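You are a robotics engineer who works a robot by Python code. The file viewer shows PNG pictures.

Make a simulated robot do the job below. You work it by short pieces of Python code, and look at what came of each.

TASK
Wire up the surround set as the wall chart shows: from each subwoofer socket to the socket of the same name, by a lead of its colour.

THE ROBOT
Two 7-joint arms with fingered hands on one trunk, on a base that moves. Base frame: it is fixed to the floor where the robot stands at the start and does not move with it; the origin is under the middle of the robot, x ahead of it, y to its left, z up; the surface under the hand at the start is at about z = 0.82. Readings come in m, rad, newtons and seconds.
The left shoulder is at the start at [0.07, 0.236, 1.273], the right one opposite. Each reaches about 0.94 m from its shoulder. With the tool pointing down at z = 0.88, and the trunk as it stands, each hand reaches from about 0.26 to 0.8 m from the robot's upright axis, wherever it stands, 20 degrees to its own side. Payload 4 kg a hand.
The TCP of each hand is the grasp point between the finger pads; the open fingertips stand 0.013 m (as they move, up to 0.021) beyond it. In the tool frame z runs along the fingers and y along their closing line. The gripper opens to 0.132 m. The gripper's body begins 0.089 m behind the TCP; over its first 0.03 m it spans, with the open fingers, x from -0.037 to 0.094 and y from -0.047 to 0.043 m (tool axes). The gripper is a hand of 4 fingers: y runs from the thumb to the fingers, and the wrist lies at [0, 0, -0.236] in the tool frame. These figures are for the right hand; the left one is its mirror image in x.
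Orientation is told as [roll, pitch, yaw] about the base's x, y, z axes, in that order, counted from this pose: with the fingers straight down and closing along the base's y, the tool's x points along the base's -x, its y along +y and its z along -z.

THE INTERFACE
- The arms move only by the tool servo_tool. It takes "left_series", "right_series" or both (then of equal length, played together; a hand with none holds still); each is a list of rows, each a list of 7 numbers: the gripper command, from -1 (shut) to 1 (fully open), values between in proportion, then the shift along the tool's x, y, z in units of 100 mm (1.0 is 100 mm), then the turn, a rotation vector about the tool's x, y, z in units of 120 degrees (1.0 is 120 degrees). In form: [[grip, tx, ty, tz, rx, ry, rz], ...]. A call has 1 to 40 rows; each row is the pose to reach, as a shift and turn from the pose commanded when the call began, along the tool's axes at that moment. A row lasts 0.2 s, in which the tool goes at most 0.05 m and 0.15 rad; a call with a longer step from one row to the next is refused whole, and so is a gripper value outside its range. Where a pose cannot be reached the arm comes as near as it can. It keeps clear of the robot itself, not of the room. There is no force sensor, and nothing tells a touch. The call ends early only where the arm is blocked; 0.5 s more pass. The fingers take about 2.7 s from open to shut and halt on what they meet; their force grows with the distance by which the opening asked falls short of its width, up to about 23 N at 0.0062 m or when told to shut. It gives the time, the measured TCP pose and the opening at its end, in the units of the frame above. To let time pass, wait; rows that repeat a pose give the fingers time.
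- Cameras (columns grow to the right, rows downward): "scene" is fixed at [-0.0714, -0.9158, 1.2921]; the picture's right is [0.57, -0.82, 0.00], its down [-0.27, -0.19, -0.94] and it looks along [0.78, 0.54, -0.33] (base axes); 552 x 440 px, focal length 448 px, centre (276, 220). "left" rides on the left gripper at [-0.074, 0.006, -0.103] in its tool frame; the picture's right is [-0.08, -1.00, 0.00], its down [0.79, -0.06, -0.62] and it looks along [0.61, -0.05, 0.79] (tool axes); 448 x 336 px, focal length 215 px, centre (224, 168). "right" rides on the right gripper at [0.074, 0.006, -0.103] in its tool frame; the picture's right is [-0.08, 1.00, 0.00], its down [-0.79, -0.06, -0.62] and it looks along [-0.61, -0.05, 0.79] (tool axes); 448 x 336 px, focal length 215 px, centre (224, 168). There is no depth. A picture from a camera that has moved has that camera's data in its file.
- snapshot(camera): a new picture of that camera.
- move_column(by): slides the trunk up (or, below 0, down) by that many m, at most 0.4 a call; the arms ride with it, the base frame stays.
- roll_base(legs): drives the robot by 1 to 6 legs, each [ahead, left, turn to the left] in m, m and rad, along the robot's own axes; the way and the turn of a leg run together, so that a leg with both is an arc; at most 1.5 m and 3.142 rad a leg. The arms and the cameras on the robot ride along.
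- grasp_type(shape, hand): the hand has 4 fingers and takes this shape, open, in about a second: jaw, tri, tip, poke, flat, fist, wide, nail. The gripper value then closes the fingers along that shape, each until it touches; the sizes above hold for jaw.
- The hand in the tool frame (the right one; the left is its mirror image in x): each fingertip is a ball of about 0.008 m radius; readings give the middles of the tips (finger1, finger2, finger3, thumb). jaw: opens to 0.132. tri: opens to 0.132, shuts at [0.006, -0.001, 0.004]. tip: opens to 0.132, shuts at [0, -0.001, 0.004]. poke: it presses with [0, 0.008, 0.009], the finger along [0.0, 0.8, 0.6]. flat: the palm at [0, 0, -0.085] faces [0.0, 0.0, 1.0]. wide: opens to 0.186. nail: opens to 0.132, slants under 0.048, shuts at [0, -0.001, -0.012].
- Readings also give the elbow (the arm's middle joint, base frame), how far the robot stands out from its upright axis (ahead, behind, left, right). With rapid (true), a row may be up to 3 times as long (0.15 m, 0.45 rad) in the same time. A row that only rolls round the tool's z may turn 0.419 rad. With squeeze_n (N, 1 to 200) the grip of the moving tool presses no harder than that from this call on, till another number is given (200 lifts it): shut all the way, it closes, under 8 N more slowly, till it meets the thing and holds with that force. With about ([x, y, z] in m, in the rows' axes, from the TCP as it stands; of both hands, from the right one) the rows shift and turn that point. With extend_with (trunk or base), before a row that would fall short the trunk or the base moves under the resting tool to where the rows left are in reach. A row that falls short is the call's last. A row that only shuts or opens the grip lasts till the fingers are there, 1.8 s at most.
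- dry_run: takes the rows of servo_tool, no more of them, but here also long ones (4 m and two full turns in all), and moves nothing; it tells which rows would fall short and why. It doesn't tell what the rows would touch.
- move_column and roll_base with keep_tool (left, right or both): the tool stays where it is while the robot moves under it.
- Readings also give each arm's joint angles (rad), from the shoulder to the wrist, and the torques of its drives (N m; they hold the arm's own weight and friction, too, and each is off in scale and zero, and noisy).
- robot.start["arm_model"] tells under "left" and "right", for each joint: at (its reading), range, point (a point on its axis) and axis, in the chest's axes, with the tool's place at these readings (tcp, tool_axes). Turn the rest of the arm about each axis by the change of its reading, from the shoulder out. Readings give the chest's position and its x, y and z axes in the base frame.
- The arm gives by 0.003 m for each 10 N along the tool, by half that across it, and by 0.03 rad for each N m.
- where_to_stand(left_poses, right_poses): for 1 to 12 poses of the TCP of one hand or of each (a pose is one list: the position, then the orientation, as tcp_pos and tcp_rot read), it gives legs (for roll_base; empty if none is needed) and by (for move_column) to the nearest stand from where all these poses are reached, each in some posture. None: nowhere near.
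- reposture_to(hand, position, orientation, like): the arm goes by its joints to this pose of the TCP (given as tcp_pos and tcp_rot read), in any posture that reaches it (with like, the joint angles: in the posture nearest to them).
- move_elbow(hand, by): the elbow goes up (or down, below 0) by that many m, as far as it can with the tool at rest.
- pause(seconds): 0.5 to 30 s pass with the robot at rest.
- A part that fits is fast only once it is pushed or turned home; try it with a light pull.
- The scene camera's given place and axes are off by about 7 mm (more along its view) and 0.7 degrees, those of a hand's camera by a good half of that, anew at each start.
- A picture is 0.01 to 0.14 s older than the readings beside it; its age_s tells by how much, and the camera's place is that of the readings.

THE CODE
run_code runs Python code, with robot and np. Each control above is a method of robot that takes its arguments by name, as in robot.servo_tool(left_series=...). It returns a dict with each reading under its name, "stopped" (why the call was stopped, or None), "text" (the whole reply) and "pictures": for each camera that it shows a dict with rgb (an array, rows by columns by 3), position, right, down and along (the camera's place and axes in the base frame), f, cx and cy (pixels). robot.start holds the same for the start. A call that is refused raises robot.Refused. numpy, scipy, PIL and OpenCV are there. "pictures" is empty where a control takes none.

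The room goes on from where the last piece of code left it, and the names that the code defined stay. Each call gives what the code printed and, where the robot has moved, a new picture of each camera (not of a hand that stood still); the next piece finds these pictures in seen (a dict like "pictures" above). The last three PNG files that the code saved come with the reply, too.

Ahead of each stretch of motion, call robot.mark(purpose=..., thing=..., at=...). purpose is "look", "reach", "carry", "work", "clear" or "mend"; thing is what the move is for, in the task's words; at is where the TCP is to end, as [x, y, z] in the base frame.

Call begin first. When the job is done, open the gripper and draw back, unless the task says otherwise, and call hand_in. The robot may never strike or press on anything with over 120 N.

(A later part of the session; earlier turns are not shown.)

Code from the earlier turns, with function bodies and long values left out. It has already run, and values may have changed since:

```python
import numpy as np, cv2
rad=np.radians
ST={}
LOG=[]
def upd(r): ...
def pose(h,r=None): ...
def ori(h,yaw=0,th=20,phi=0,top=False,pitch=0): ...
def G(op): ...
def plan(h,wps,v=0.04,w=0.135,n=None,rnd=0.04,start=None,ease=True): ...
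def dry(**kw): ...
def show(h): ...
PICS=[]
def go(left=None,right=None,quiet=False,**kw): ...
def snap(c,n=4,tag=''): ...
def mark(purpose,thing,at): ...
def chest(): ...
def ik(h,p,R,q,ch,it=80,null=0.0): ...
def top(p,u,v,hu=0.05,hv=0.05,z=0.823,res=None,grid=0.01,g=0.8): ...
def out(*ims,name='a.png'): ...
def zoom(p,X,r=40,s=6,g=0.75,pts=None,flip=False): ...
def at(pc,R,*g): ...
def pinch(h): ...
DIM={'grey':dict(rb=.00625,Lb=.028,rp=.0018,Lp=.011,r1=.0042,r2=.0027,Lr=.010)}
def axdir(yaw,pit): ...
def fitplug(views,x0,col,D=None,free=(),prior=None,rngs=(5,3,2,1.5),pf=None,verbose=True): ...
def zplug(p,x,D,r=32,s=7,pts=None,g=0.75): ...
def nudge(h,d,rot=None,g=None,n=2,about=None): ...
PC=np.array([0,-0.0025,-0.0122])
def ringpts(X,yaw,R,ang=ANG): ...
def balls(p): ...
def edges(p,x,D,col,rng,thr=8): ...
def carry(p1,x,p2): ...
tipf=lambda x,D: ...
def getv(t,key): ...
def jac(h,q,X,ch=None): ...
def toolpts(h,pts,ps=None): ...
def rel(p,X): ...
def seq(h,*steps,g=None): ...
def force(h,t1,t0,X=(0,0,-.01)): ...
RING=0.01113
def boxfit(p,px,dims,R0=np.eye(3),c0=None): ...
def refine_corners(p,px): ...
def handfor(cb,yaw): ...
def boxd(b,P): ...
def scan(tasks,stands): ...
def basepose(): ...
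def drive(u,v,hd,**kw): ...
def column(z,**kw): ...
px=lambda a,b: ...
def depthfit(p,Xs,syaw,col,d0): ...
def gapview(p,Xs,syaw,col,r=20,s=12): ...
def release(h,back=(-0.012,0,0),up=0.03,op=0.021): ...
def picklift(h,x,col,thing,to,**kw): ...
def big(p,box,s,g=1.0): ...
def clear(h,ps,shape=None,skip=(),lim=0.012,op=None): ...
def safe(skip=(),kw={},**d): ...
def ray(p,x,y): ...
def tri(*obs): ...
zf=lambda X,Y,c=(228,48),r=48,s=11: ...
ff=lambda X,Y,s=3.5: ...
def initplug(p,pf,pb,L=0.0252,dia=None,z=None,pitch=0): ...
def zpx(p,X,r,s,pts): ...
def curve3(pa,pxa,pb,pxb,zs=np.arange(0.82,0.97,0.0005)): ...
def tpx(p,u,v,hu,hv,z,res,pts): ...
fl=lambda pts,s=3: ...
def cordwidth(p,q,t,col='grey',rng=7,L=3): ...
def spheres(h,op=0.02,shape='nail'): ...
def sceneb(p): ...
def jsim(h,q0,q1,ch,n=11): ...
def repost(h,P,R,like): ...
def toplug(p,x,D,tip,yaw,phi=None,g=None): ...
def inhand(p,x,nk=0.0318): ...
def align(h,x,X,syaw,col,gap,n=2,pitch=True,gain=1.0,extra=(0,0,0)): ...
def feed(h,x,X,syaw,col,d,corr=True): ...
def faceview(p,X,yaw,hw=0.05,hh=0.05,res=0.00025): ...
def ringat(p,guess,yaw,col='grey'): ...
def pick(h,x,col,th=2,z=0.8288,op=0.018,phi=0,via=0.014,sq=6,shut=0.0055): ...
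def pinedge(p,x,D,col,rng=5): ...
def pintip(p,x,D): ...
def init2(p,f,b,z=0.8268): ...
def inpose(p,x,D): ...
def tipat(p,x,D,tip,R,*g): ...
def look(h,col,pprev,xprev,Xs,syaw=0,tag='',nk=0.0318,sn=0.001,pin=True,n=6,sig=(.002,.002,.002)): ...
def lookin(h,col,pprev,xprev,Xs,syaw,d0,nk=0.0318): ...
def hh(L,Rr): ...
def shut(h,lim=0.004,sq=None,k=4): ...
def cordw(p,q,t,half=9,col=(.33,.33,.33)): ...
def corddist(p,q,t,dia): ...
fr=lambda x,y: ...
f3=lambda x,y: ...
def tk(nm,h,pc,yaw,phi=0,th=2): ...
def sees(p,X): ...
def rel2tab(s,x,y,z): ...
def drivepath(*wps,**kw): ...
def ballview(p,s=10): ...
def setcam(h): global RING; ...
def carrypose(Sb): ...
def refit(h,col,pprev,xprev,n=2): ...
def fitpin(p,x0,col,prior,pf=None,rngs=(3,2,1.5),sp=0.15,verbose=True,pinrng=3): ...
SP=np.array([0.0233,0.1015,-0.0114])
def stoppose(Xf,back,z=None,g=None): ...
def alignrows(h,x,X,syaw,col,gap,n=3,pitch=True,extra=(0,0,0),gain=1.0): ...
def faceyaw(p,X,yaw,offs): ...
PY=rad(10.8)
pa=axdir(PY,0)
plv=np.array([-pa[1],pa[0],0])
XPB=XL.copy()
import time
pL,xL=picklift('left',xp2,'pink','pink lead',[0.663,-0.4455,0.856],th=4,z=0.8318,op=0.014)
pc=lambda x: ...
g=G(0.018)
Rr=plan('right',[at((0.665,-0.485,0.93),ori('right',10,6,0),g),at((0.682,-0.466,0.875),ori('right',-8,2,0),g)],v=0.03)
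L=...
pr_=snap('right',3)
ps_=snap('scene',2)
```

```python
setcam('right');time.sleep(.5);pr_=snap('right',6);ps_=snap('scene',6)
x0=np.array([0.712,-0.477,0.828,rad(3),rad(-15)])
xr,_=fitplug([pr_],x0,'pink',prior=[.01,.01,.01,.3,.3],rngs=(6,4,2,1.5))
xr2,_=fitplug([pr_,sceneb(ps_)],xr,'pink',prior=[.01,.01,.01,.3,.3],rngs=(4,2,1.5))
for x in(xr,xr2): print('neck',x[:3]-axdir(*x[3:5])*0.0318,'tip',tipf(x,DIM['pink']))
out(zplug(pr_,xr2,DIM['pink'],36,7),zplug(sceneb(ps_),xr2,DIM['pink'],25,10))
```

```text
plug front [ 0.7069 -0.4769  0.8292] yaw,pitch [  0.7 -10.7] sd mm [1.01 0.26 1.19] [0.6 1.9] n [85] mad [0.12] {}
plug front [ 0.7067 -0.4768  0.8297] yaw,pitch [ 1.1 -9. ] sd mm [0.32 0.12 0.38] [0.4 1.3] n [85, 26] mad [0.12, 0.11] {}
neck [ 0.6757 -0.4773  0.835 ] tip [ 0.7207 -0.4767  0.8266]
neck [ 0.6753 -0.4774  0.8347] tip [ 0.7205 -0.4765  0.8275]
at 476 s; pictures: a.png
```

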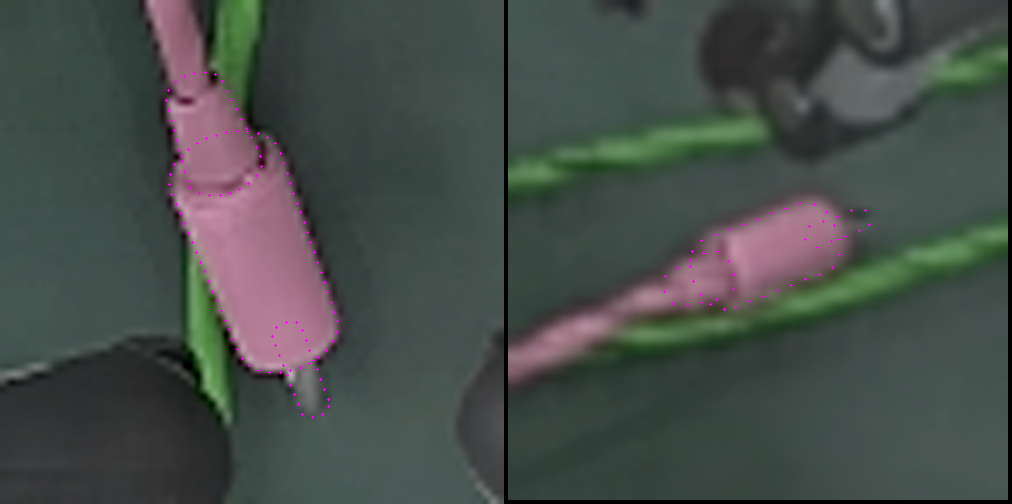

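```python
x0=xr2.copy();x0[2]=0.8268
xr3,_=fitplug([pr_,sceneb(ps_)],x0,'pink',prior=[.01,.01,.0007,.3,.3],rngs=(4,2,1.5));nk=xr3[:3]-axdir(*xr3[3:5])*0.0318;print('neck',nk)
xq=xr3.copy();xq[:2]=nk[:2]+axdir(xr3[3],0)[:2]*0.0318
mark('reach','pink lead plug',list(nk))
pa_=pick('right',xq,'pink',th=-7,z=max(nk[2]+0.0018,0.8355),op=0.016)
xa,_=fitplug([pa_],xr3,'pink',prior=[.004,.004,.002,.1,.1],rngs=(5,3,1.5))
mark('carry','pink lead',[0.677,-0.477,0.862])
r=go(right=nudge('right',(0,0,0.024),n=3),quiet=True);time.sleep(.4);pR=snap('right',4,'lifted')
xc=carry(pa_,xa,pR);xR,_=fitplug([pR],xc,'pink',prior=[.0015,.0015,.0015,.1,.08],rngs=(3,2,1.5))
print('open',ST['right_opening'],'in hand',*inhand(pR,xR))
out(zplug(pa_,xa,DIM['pink'],32,7),zplug(pR,xR,DIM['pink'],32,7))
```

```text
plug front [ 0.7074 -0.477   0.8284] yaw,pitch [  0.5 -11.6] sd mm [0.31 0.14 0.4 ] [0.4 1.1] n [82, 27] mad [0.11, 0.47] {}
neck [ 0.6763 -0.4773  0.8348]
right 6 rows; near: bench-spare 4mm@5
closed 0.001 [[0.0225, 0.0987, -0.0078], [0.0, 0.0069, -0.0102], [-0.0239, 0.1014, -0.0106], [0.0006, -0.0126, -0.0116]] [ 0.6751 -0.4757  0.8356]
plug front [ 0.7068 -0.4782  0.8284] yaw,pitch [ 0.4 -9.9] sd mm [1.   0.13 1.1 ] [0.6 4.2] n [62] mad [0.12] {}
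plug front [ 0.7104 -0.4768  0.8531] yaw,pitch [-1.  -7.4] sd mm [0.81 0.12 0.85] [0.6 3.7] n [65] mad [0.17] {}
open 0.0002 in hand [ -2.6  -1.3 -11.5] [-1.2  0.8]
at 480 s; pictures: scene, right, a.png
```

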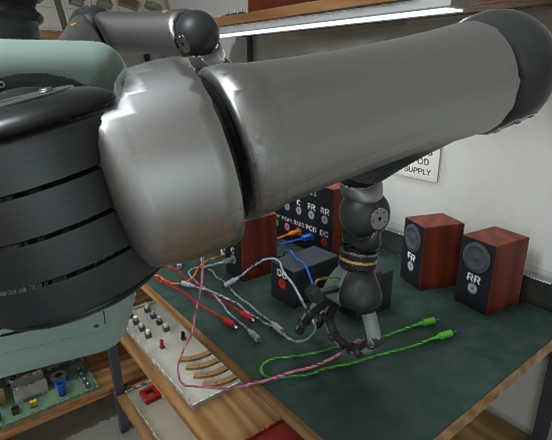

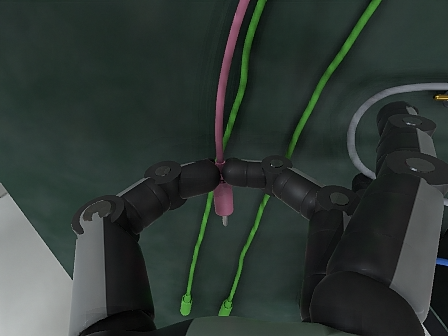

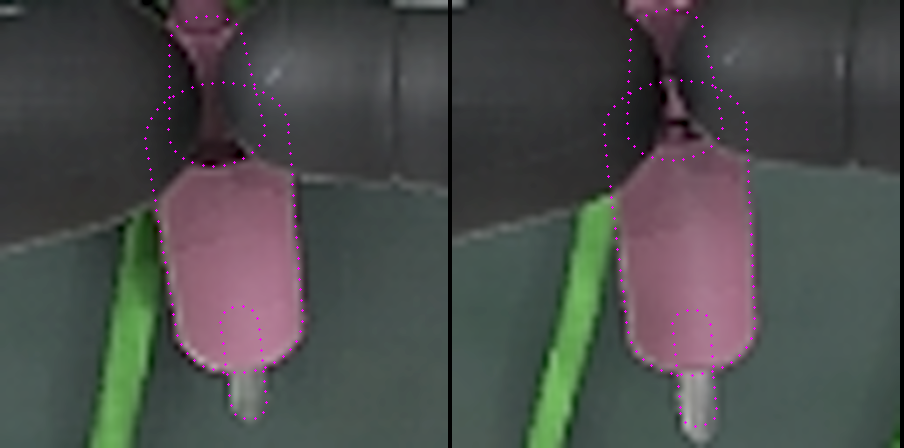

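```python
S0=basepose();print(S0)
cl=rel2tab(S0,0.46,0.19,1.17);cr=rel2tab(S0,0.46,-0.22,1.17);print(cl,cr)
Rr=plan('right',[at((0.668,-0.50,0.95),ori('right',-3,-2,0),-1.0),at(cr,ori('right',S0[2]-5,2,0),-1.0)],v=0.035)
L=plan('left',[at(cl,ori('left',S0[2]+5,2,0),-1.0)],n=len(Rr));hh(L,Rr)
q=np.array(ST['right_joint angles'])
for p,R,_ in Rr: q,e,pts=ik('right',p,R,q,chest())
print(q.round(2),e,pts[3],np.linalg.norm(pts[3]-[0.2,-0.897,1.29]))
print(dry(left=L,right=Rr)[:300])
```

```text
(np.float64(0.21925920743615687), np.float64(-0.39599804286696716), np.float64(-11.64788975654116))
[ 0.7081 -0.3028  1.17  ] [ 0.6254 -0.7043  1.17  ]
hands apart 0.130 at row 3 (spare-spare)
[ 2.54  0.68 -2.06  1.96 -1.47  0.69  1.21] 1.2372739678843874e-06 [ 0.3745 -0.8656  1.4506] 0.23926017704747485
every row is in reach
left fingertips at the last pose, as now bent (base frame): [[0.537, -0.56, 1.153], [0.586, -0.504, 1.168], [0.574, -0.589, 1.159], [0.593, -0.489, 1.17]]
right fingertips at the last pose, as now bent (base frame): [[0.424, -0.769, 1.16], [0.397, -0.849, 1.169], [0.463, -0.793
at 480 s; pictures: scene
```

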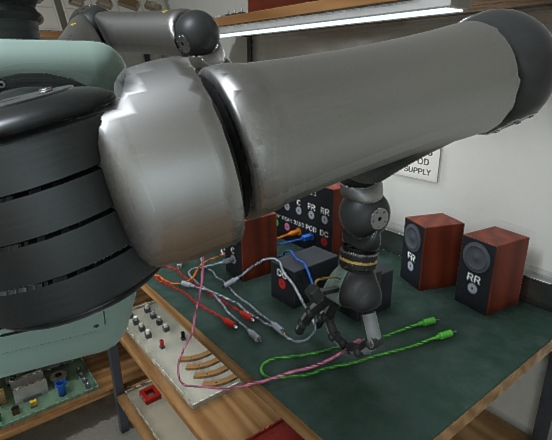

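```python
mark('carry','pink lead',list(cr))
r=safe(left=L,right=Rr,kw=dict(squeeze_n=12))
```

```text
left 13 rows; near: 
right 13 rows; near: 
t 484.3 rows 13 err mm [ 0.9  2.  -1. ] deg [ 0.25  0.14 -0.04]
left tcp [ 0.7092 -0.3033  1.1568] z [ 0.032  0.    -0.999] y [-0.116 -0.993 -0.004] open 0.0001 q [ 2.62  0.58 -2.15  1.98 -1.31  0.76  1.34] elbow [ 0.54 -0.05  1.48]
t 484.3 rows 13 err mm [ 1.5 -0.4  1.1] deg [ 0.22 -0.07  0.14]
right tcp [ 0.628  -0.7025  1.1589] z [ 0.035 -0.006 -0.999] y [0.284 0.959 0.004] open 0.0002 q [ 2.62  0.65 -2.17  1.97 -1.36  0.73  1.24] elbow [ 0.36 -0.86  1.47]
at 484 s; pictures: scene, right, left
```

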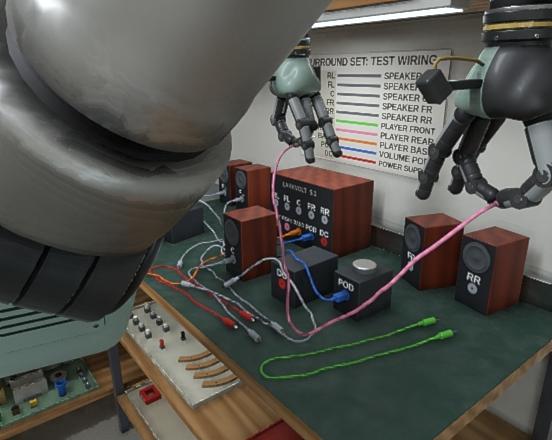

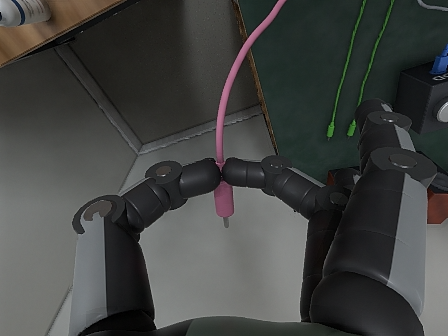

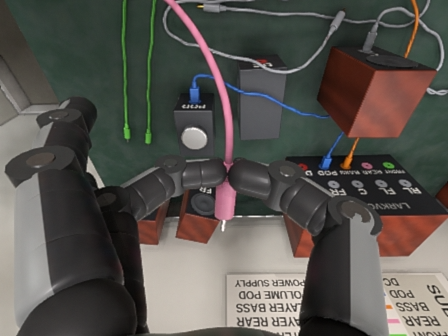

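```python
S1=(0.219,0.16,18)
mark('carry','pink lead',list(rel2tab(S1,0.46,-0.22,1.17)))
r=drivepath((0.205,-0.11,7),S1)
time.sleep(.5);ps_=snap('scene',3);pl_=snap('left',3);pr_=snap('right',3);show('left');show('right')
out(big(pl_,(0,0,448,336),2,0.75),big(pr_,(0,0,448,336),2,0.75))
out(big(ps_,(60,120,420,400),3.5,0.8)[::-1,::-1].copy(),name='s.png')
```

```text
base [ 0.224  0.163 17.688] None t 488.4
left tcp [0.603  0.4827 1.1574] z [ 0.03   0.012 -0.999] y [ 0.39  -0.921  0.001] open 0.0001 q [ 2.62  0.58 -2.15  1.98 -1.31  0.76  1.34] elbow [0.33 0.62 1.47]
right tcp [0.7308 0.0947 1.159 ] z [ 0.034  0.009 -0.999] y [-0.227  0.974  0.001] open 0.0002 q [ 2.62  0.65 -2.17  1.97 -1.37  0.73  1.24] elbow [ 0.57 -0.17  1.47]
at 489 s; pictures: scene, right, left, a.png, s.png
```

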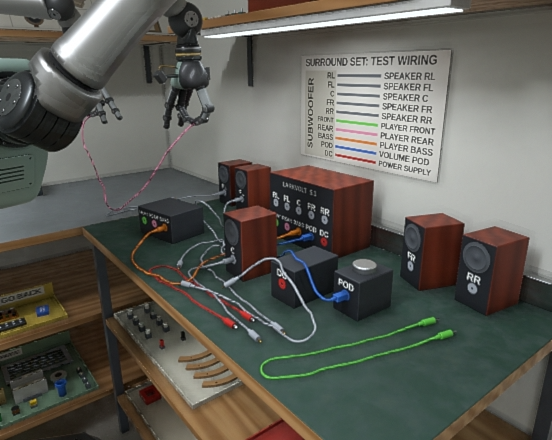

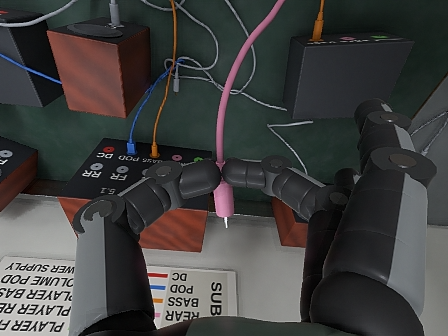

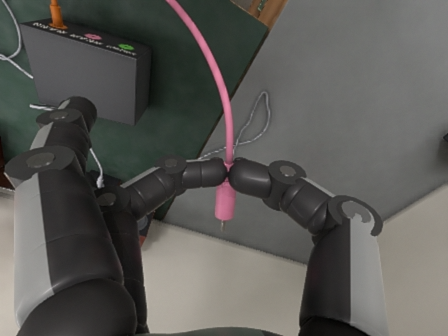

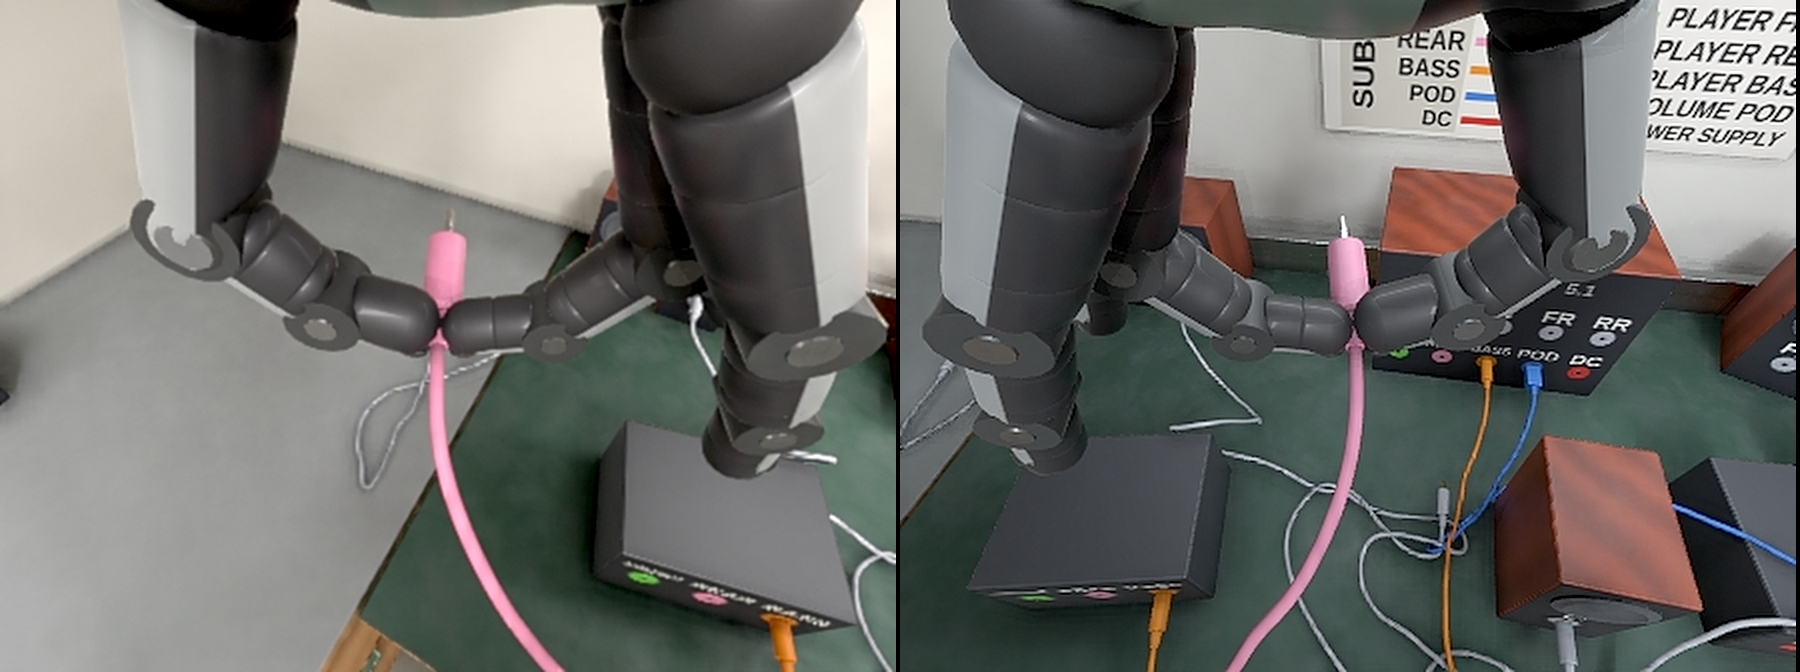

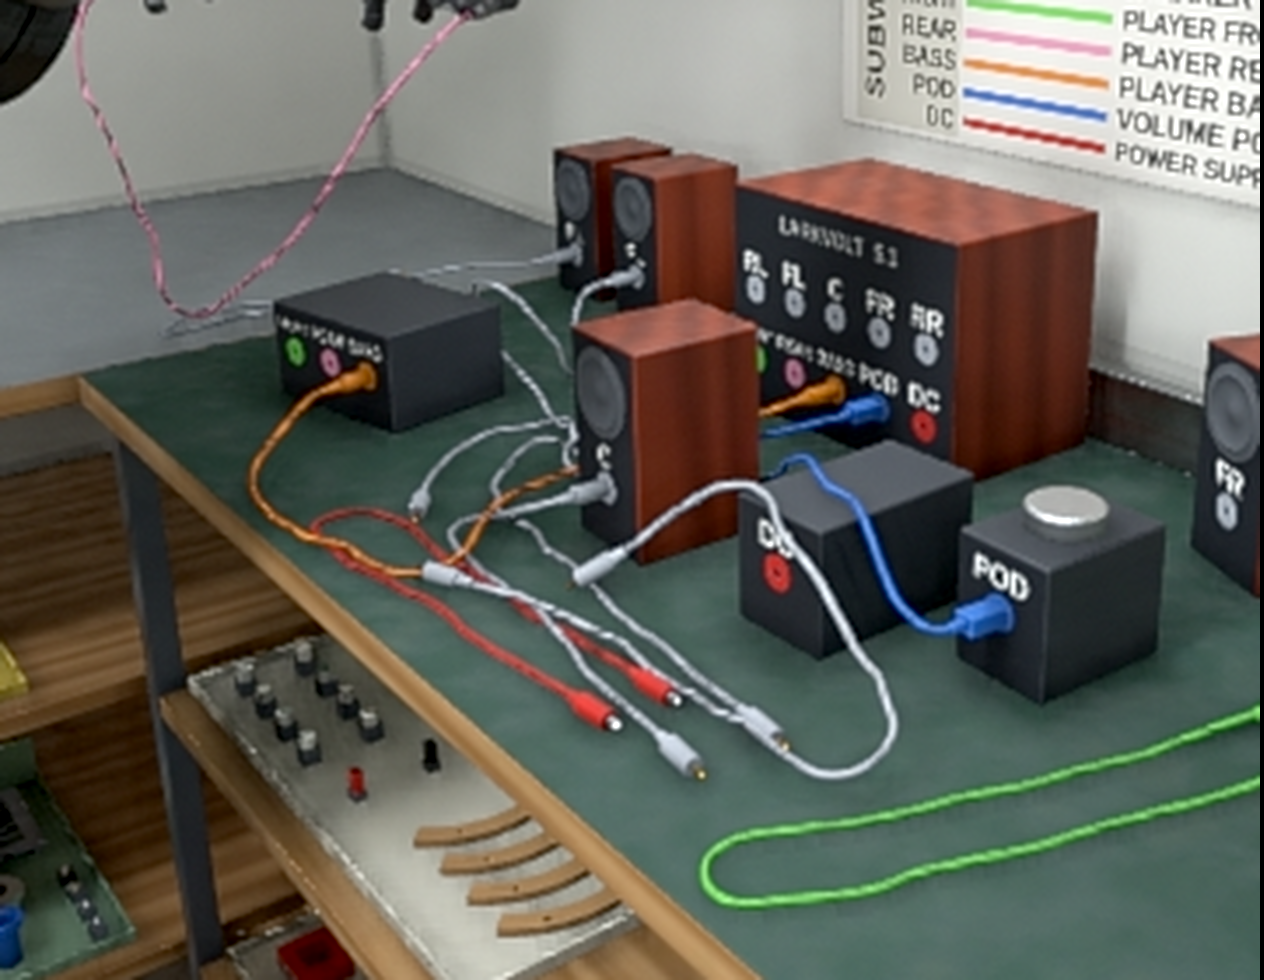

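```python
setcam('right');D=DIM['pink']
xc=carry(pR,xR,pr_);neck=xc[:3]-axdir(*xc[3:5])*0.0318
xR1=fitpin(pr_,xc,'pink',[.006,.006,.006,.15,.2],pf=lambda x:(x[:3]-axdir(*x[3:5])*0.0318-neck)/0.0015,rngs=(5,3,2,1.5),pinrng=4);pR1=pr_
print('in hand',*inhand(pR1,xR1))
XS=ringat(pr_,np.array([0.964,0.020,0.865]),0,'pink');print(XS)
i1=zplug(pR1,xR1,D,32,7)
setcam('left');xc=carry(pL,xL,pl_);neck=xc[:3]-axdir(*xc[3:5])*0.0318
xL1,_=fitplug([pl_],xc,'pink',prior=[.006,.006,.006,.15,.2],pf=lambda x:(x[:3]-axdir(*x[3:5])*0.0318-neck)/0.0015,rngs=(5,3,2,1.5));pL1=pl_
print('in hand',*inhand(pL1,xL1))
out(i1,zplug(pL1,xL1,D,32,7),zoom(pr_,XS,25,9,pts=ringpts(XS,0,0.011)))
setcam('right')
```

```text
plug front [0.7615 0.0983 1.1729] yaw,pitch [13.5 10.4] sd mm [0.8  0.15 0.57] [0.5 0.8] n [69] mad [0.17] {}
  body only: pitch 4.2 z 1.1715; pin edge strength 38
in hand [ 0.3 -3.7 -8.2] [ 0.4 -8.4]
[0.9658 0.0218 0.8666]
plug front [0.6358 0.4973 1.1704] yaw,pitch [23.1  6.4] sd mm [0.99 0.53 0.94] [0.6 3.3] n [73] mad [0.28] {}
in hand [ 4.5 -0.6 -9.3] [-0.2 -4.5]
at 489 s; pictures: a.png
```

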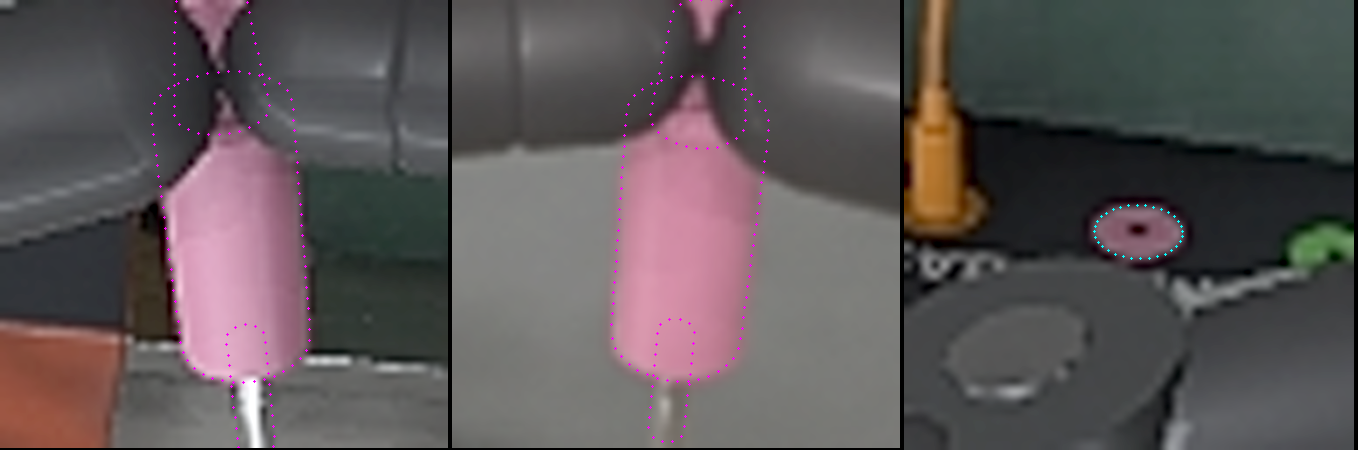

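```python
for p in PICS:
    if 'pose' in p:
        P,R=p['pose'];c=P+R@PC
        if c[0]>0.89 and abs(c[1])<0.15 and c[2]<0.9 or (0.6<c[0]<0.69 and 0.2<c[1]<0.3 and c[2]<0.88): print(p['id'],p['cam'],p['t'],c.round(4),'z',R[:,2].round(3),'x',R[:,0].round(2))
print(PC,SP,PY,pa,plv,XPB)
```

```text
51 left 76.8 [ 0.9021 -0.0773  0.8673] z [ 0.077  0.002 -0.997] x [1.   0.04 0.08]
52 left 78.1 [ 0.9104 -0.0782  0.8705] z [ 0.074 -0.    -0.997] x [1.   0.04 0.07]
53 left 79.2 [ 0.9178 -0.0791  0.8714] z [ 0.072 -0.    -0.997] x [1.   0.04 0.07]
54 left 80.2 [ 0.9214 -0.079   0.8728] z [ 0.072  0.002 -0.997] x [1.   0.04 0.07]
55 left 81.6 [ 0.9294 -0.0795  0.8708] z [ 0.072  0.    -0.997] x [1.   0.03 0.07]
56 left 82.3 [ 0.9296 -0.0796  0.8708] z [ 0.07  -0.001 -0.998] x [1.   0.03 0.07]
57 left 83.2 [ 0.9245 -0.0798  0.8706] z [ 0.078 -0.001 -0.997] x [1.   0.03 0.08]
60 left 95.8 [ 0.8914 -0.1482  0.8288] z [ 0.008 -0.041 -0.999] x [ 0.17 -0.98  0.04]
156 left 241.4 [0.924  0.1495 0.8518] z [ 0.014 -0.04  -0.999] x [ 0.33 -0.94  0.04]
231 left 340.2 [0.6022 0.2291 0.872 ] z [ 0.034 -0.011 -0.999] x [ 0.88 -0.47  0.03]
270 right 408.6 [ 0.9011 -0.0267  0.869 ] z [ 0.    -0.189 -0.982] x [-1.    0.01 -0.  ]
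271 right 408.6 [ 0.9011 -0.0267  0.869 ] z [ 0.    -0.189 -0.982] x [-1.    0.01 -0.  ]
272 right 410.2 [ 0.9119 -0.0281  0.87  ] z [ 0.021 -0.189 -0.982] x [-1.    0.01 -0.02]
273 right 411.2 [ 0.92   -0.03    0.8682] z [ 0.018 -0.19  -0.982] x [-1.    0.01 -0.02]
274 right 412.3 [ 0.9257 -0.0293  0.8688] z [ 0.018 -0.192 -0.981] x [-1.    0.01 -0.02]
275 right 413.1 [ 0.9291 -0.0306  0.8687] z [ 0.039 -0.189 -0.981] x [-1.    0.01 -0.04]
276 right 413.7 [ 0.9295 -0.028   0.8677] z [ 0.046 -0.188 -0.981] x [-1.    0.01 -0.05]
277 right 414.2 [ 0.9295 -0.028   0.8678] z [ 0.042 -0.188 -0.981] x [-1.    0.01 -0.04]
278 right 415.2 [ 0.9294 -0.0288  0.8685] z [ 0.042 -0.188 -0.981] x [-1.    0.01 -0.04]
279 right 415.6 [ 0.929  -0.0289  0.8689] z [ 0.04  -0.188 -0.981] x [-1.    0.01 -0.04]
283 left 419.6 [0.6244 0.2372 0.8666] z [ 0.115 -0.119 -0.986] x [0.98 0.19 0.09]
285 left 419.6 [0.6244 0.2372 0.8666] z [ 0.115 -0.119 -0.986] x [0.98 0.19 0.09]
286 left 419.6 [0.6244 0.2372 0.8666] z [ 0.115 -0.119 -0.986] x [0.98 0.19 0.09]
287 left 421.6 [0.6354 0.228  0.8692] z [ 0.161 -0.103 -0.981] x [0.97 0.22 0.14]
289 left 422.4 [0.6456 0.2285 0.8691] z [ 0.161 -0.103 -0.981] x [0.97 0.22 0.14]
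290 left 423.4 [0.6545 0.2309 0.8685] z [ 0.153 -0.105 -0.983] x [0.97 0.22 0.13]
291 left 424.5 [0.6613 0.2308 0.8685] z [ 0.151 -0.107 -0.983] x [0.97 0.21 0.13]
292 left 425.4 [0.6645 0.2311 0.8676] z [ 0.149 -0.108 -0.983] x [0.97 0.22 0.12]
293 left 426.3 [0.6663 0.2329 0.8682] z [ 0.149 -0.107 -0.983] x [0.97 0.21 0.12]
294 left 427.6 [0.6593 0.2329 0.8685] z [ 0.16  -0.102 -0.982] x [0.97 0.22 0.13]
295 left 428.5 [0.659  0.232  0.8683] z [ 0.16  -0.102 -0.982] x [0.97 0.22 0.13]
[ 0.     -0.0025 -0.0122] [ 0.0233  0.1015 -0.0114] 0.1884955592153876 [0.9823 0.1874 0.    ] [-0.1874  0.9823  0.    ] [0.6909 0.238  0.867 ]
at 489 s; pictures: none, as the robot has not moved
```

```python
XS=np.array([0.9645,0.021,0.8658])
xe=xR1.copy();nk_=xe[:3]-axdir(*xe[3:5])*0.0318;xe[4]=rad(3);xe[:3]=nk_+axdir(*xe[3:5])*0.0318   # hand near upright
Pt,Rt=toplug(pR1,xe,DIM['pink'],XS-[0.017,0,0.002],0,phi=11);print(Pt+Rt@PC,Rt[:,2])
Rr=plan('right',[at((0.815,0.06,1.01),ori('right',3,1,7),-1.0),(Pt+[-0.02,0.003,0.035],Rt,-1.0),(Pt,Rt,-1.0)],v=0.03,rnd=0.03)
L=plan('left',[at((0.635,0.40,1.055),ori('left',15,2,0),-1.0)],n=len(Rr));hh(L,Rr)
mark('carry','pink lead to subwoofer REAR',list(Pt))
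r=safe(left=L,right=Rr)
p1,x1,X1=look('right','pink',pR1,xR1,XS)
out(zplug(p1,x1,DIM['pink'],45,8,pts=ringpts(X1,0,RING)))
```

```text
[0.9021 0.0229 0.8675] [-0.0174 -0.1908 -0.9815]
hands apart 0.188 at row 0 (spare-spare)
left 14 rows; near: 
right 14 rows; near: bench-spare 7mm@13
t 492.6 rows 14 err mm [ 1.9 -0.5 -0.9] deg [0.03 0.12 0.19]
left tcp [0.638  0.3972 1.0419] z [ 0.032  0.01  -0.999] y [ 0.262 -0.965 -0.001] open 0.0001 q [ 2.34  0.41 -2.09  2.03 -1.1   0.51  1.52] elbow [0.42 0.59 1.44]
t 492.6 rows 14 err mm [ 0.8 -1.9 -0.7] deg [ 0.06 -0.16  0.07]
right tcp [0.9028 0.0212 0.8544] z [-0.014 -0.19  -0.982] y [ 0.006  0.982 -0.19 ] open 0.0002 q [ 1.83  0.51 -2.31  1.29 -1.22  0.3   1.06] elbow [ 0.7  -0.09  1.28]
plug front [0.9374 0.0213 0.8669] yaw,pitch [0.9 7.6] sd mm [0.85 0.25 0.79] [0.9 2.4] n [63] mad [0.17] {}
  body only: pitch 7.7 z 0.8668; pin edge strength 4
ring [0.9645 0.0198 0.8658] yaw -0.0 sd mm [0.49 0.11 0.33] n 65 mad 0.08
tip-socket mm (along,left,up) [-13.2   1.8   2.9] yaw err 0.9 in hand [-3.  -1.9 -8.1] [-0.3 -8.5]
at 493 s; pictures: scene, right, left, a.png
```

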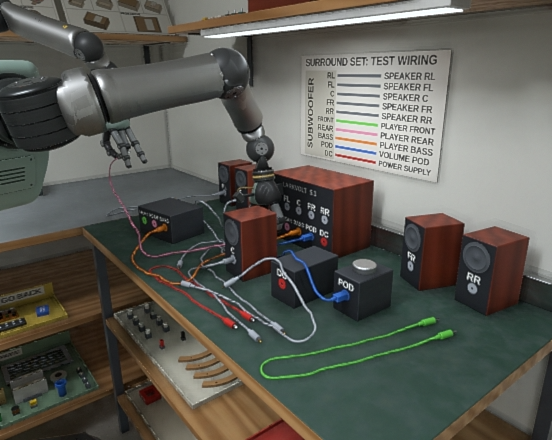

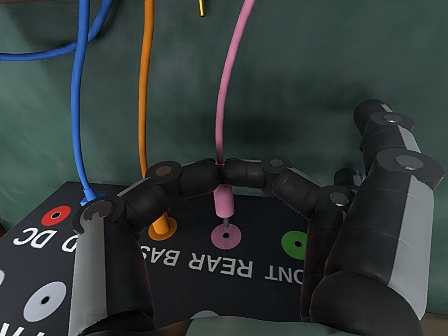

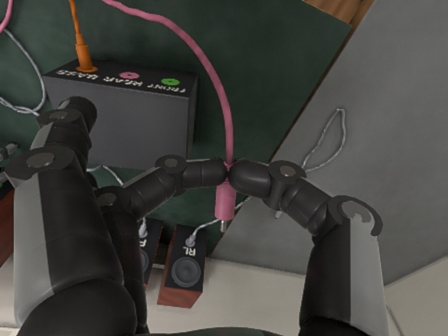

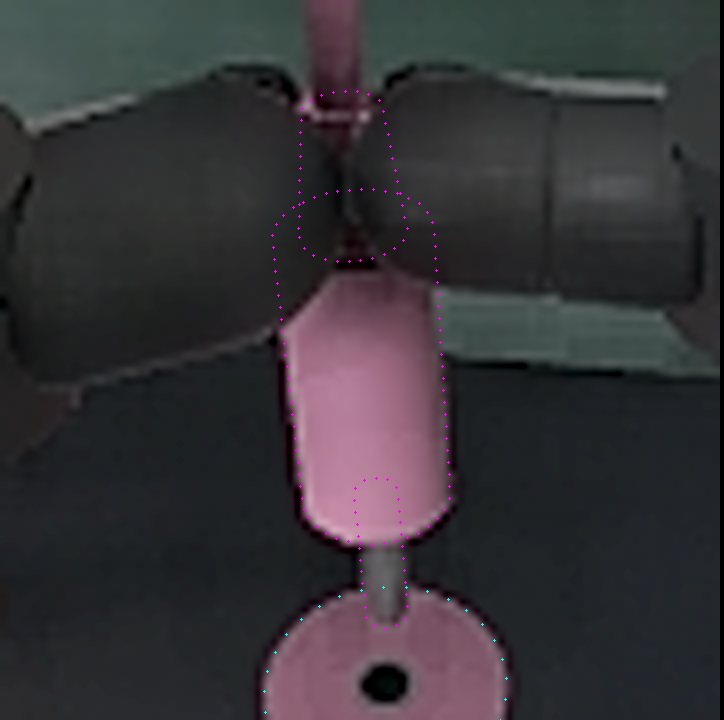

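```python
mark('work','pink plug into subwoofer REAR',list(X1-[0.035,0,0.012]))
D=DIM['pink'];t=tipf(x1,D);d=X1-[0.0035,0,0]-t
r=go(right=nudge('right',d,(0,3.2,-0.9),n=3,about=t),quiet=True)
p2,x2,X2=look('right','pink',p1,x1,X1,pin=False)
print(pose('right')[1][:,2],pinch('right'))
out(zplug(p2,x2,DIM['pink'],40,9,pts=ringpts(X2,0,RING)),zoom(p2,X2,16,20,g=.6))
```

```text
plug front [0.9446 0.0219 0.8645] yaw,pitch [0.  4.5] sd mm [0.77 0.25 0.8 ] [0.9 2.4] n [64] mad [0.12] {}
ring [0.9635 0.0195 0.8652] yaw -0.0 sd mm [0.44 0.12 0.34] n 64 mad 0.09
tip-socket mm (along,left,up) [-4.9  2.5  0.3] yaw err 0.0 in hand [-0.1 -2.6 -7.3] [-0.3 -8.3]
[-0.0692 -0.1912 -0.9791] [0.9131 0.0229 0.8668]
at 494 s; pictures: scene, right, a.png
```

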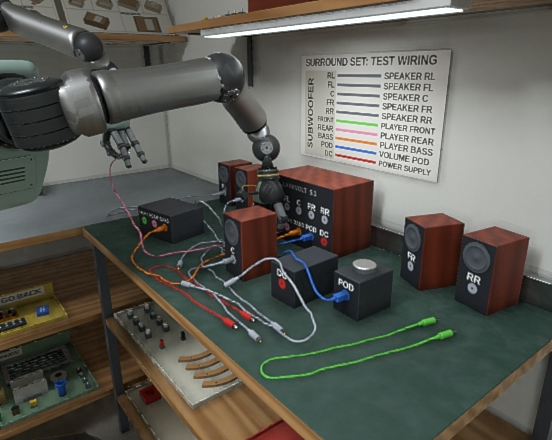

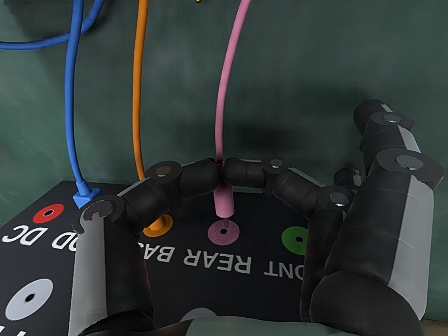

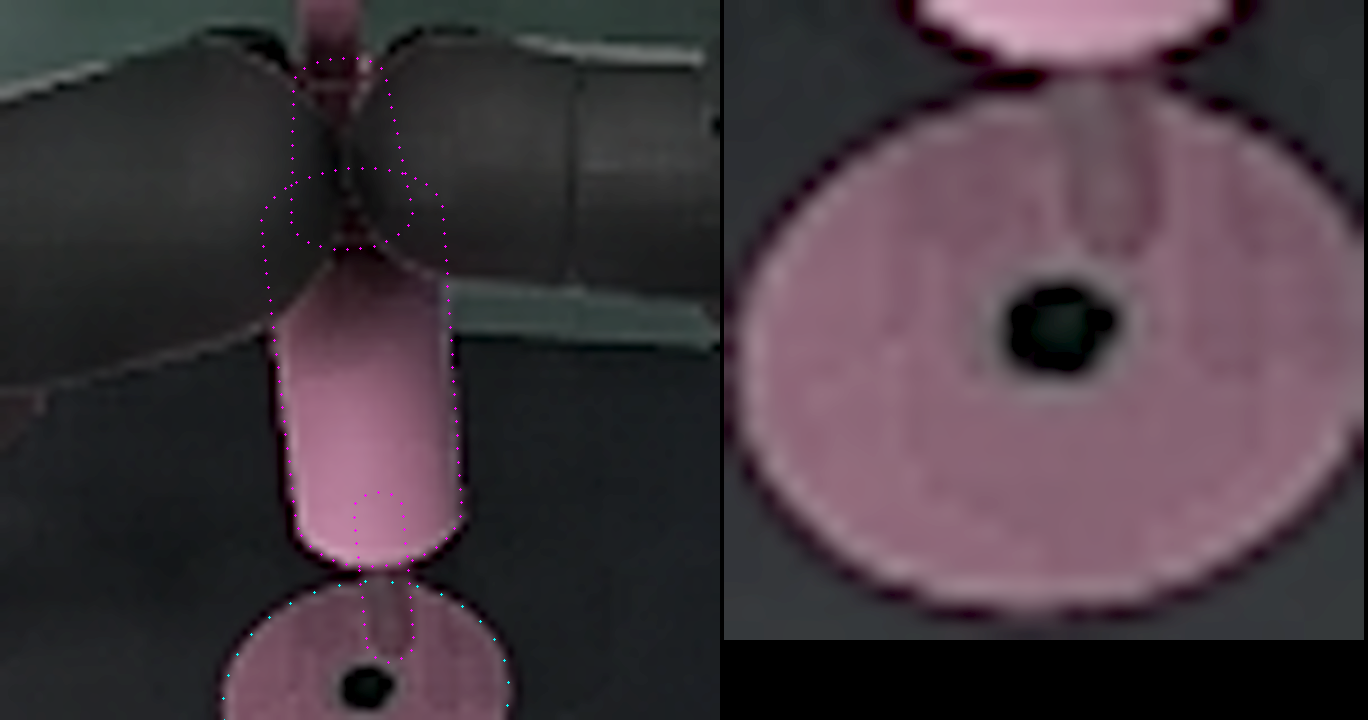

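```python
r=go(right=nudge('right',(0.0028,-0.0024,-0.0003),n=2),quiet=True)
p3,x3,X3=look('right','pink',p2,x2,X2,pin=False)
print(pose('right')[1][:,2],pinch('right'))
out(zplug(p3,x3,DIM['pink'],40,9,pts=ringpts(X3,0,RING)),zoom(p3,X3,16,20,g=.6))
```

```text
plug front [0.9479 0.0199 0.8641] yaw,pitch [-0.1  4.2] sd mm [0.77 0.25 0.8 ] [0.9 2.4] n [64] mad [0.11] {}
ring [0.9638 0.0201 0.8652] yaw -0.0 sd mm [0.43 0.11 0.33] n 63 mad 0.09
tip-socket mm (along,left,up) [-2.  -0.2 -0.1] yaw err -0.1 in hand [-2.  -1.2 -6.9] [-0.3 -8.1]
[-0.0692 -0.1893 -0.9795] [0.9145 0.0198 0.8673]
at 494 s; pictures: scene, right, a.png
```

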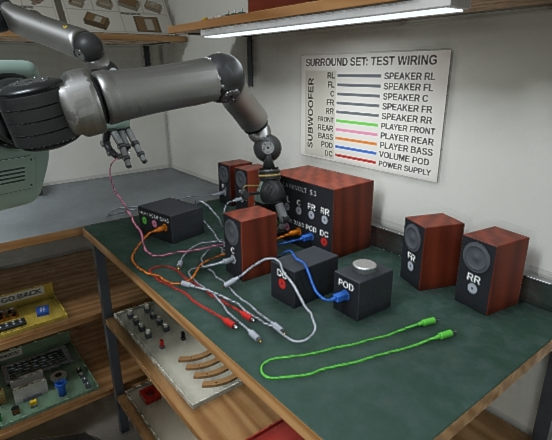

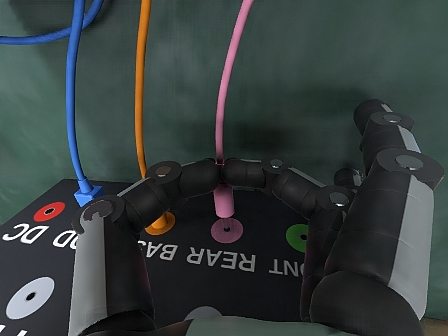

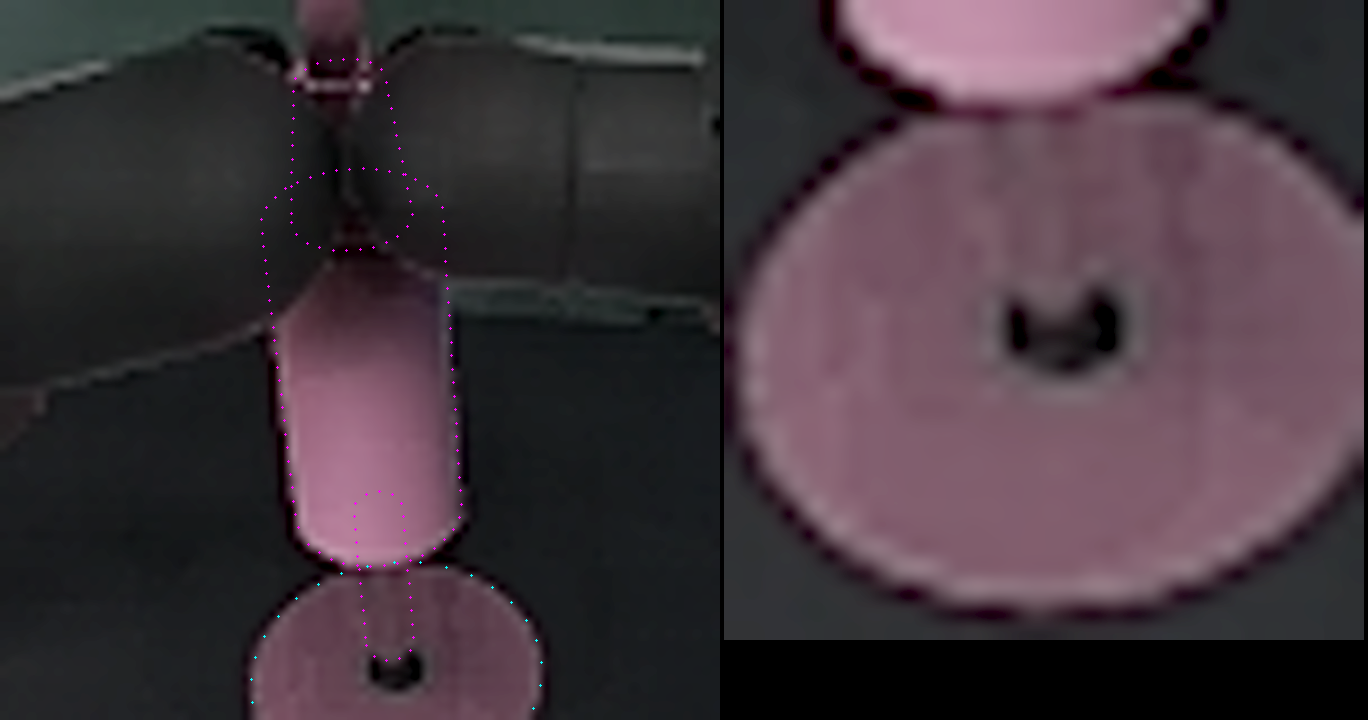

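```python
T0=LOG[-1]
r=go(right=seq('right',(0.0035,0,0.0003),(0.007,0,0.0012)),quiet=True)
p4,x4,X4=lookin('right','pink',p3,x3,X3,0,0.0045)
print(pose('right')[1][:,2],pinch('right'))
out(zplug(p4,x4,DIM['pink'],40,9,pts=ringpts(X4,0,RING)),zoom(p4,X4,16,20,g=.6))
```

```text
depth 2.3 yaw err 0.1 pitch 4.4 in hand [-1.8 -1.3 -8.3] [-0.1 -7.6] socket [0.9638 0.0208 0.8656] moved [0.  0.7 0.3] open 0.0002
force on hand [-7.2 -1.5 -2.9] resid [ 1.1  2.2 -0.7  0.4  0.7  0.8 -0.3]
[-0.0562 -0.1877 -0.9806] [0.9188 0.0202 0.8663]
at 495 s; pictures: scene, right, a.png
```

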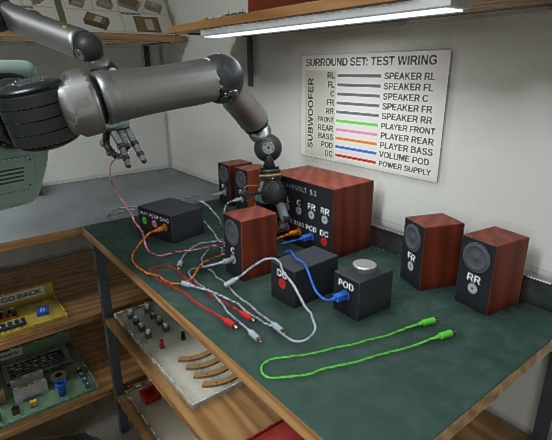

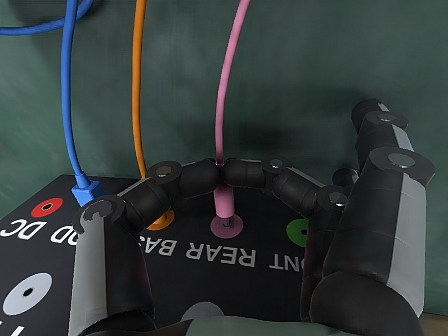

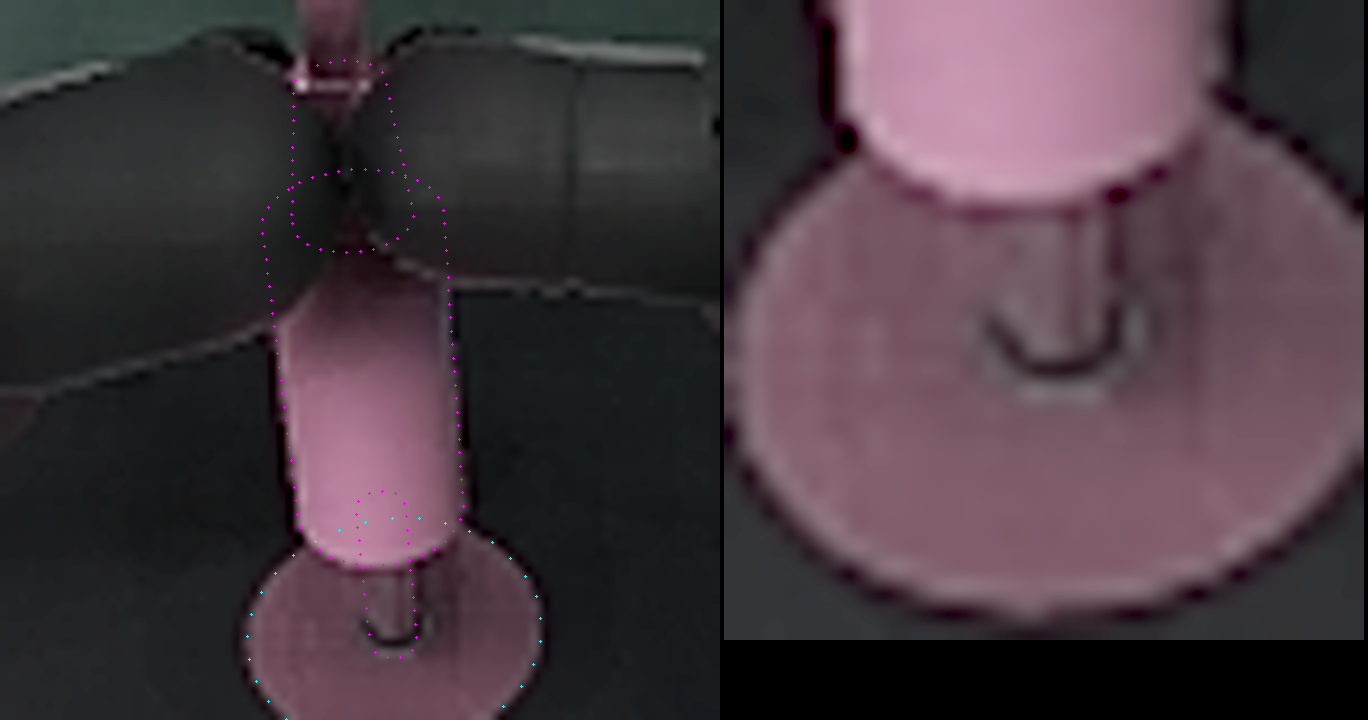

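```python
nk_=x4[:3]-axdir(*x4[3:5])*0.0318
r=go(right=nudge('right',(0.0035,0,0.0030),(0,-4.2,0),n=3,about=nk_),quiet=True)
p5,x5,X5=lookin('right','pink',p4,x4,X4,0,0.006)
print(pose('right')[1][:,2],pinch('right'))
out(zplug(p5,x5,DIM['pink'],40,9,pts=ringpts(X5,0,RING)),zoom(p5,X5,16,20,g=.6))
```

```text
depth 6.3 yaw err 0.8 pitch 0.7 in hand [-2.2 -3.  -7.4] [ 2.1 -1.3] socket [0.9636 0.019  0.8646] moved [-0.2 -1.8 -0.9] open 0.0002
force on hand [-5.8  0.1 -0.8] resid [ 0.  -0.4  0.3  1.9 -0.3 -1.2 -0.5]
[-0.0078 -0.1858 -0.9826] [0.922  0.0197 0.8688]
at 497 s; pictures: scene, right, a.png
```

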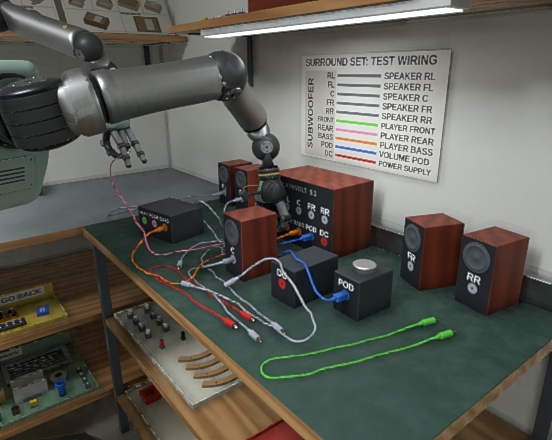

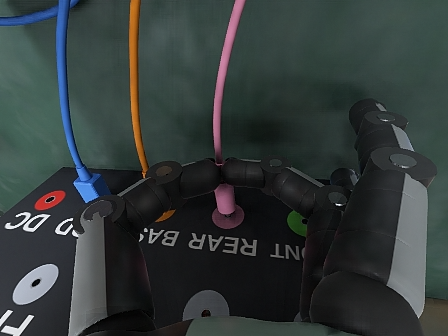

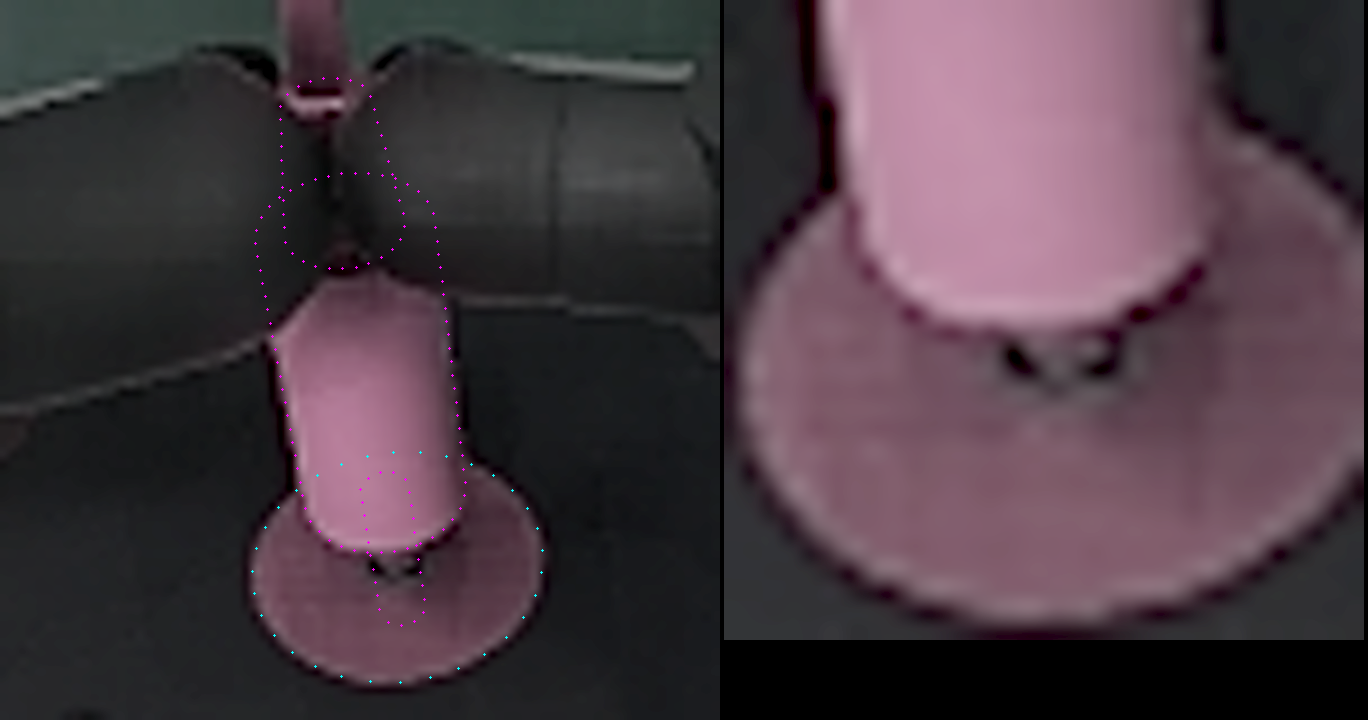

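```python
nk_=x5[:3]-axdir(*x5[3:5])*0.0318
r=go(right=nudge('right',(0.011,0.0004,0.0),(0,-1.0,0),n=3,about=nk_),quiet=True)
p6,x6,X6=lookin('right','pink',p5,x5,X5,0,0.011)
print(pose('right')[1][:,2],pinch('right'))
out(zplug(p6,x6,DIM['pink'],40,9,pts=ringpts(X6,0,RING)),zoom(p6,X6,16,20,g=.6))
```

```text
depth 7.5 yaw err 1.0 pitch 1.6 in hand [-0.3 -1.8 -8.2] [ 2.1 -1.2] socket [0.964  0.0203 0.8663] moved [0.4 1.4 1.7] open 0.0002
force on hand [-22.   -0.4  -0.1] resid [-0.1 -0.3  0.5  1.6 -0.3 -1.1 -0.3]
[ 0.0093 -0.1891 -0.9819] [0.9254 0.0196 0.8693]
at 498 s; pictures: scene, a.png
```

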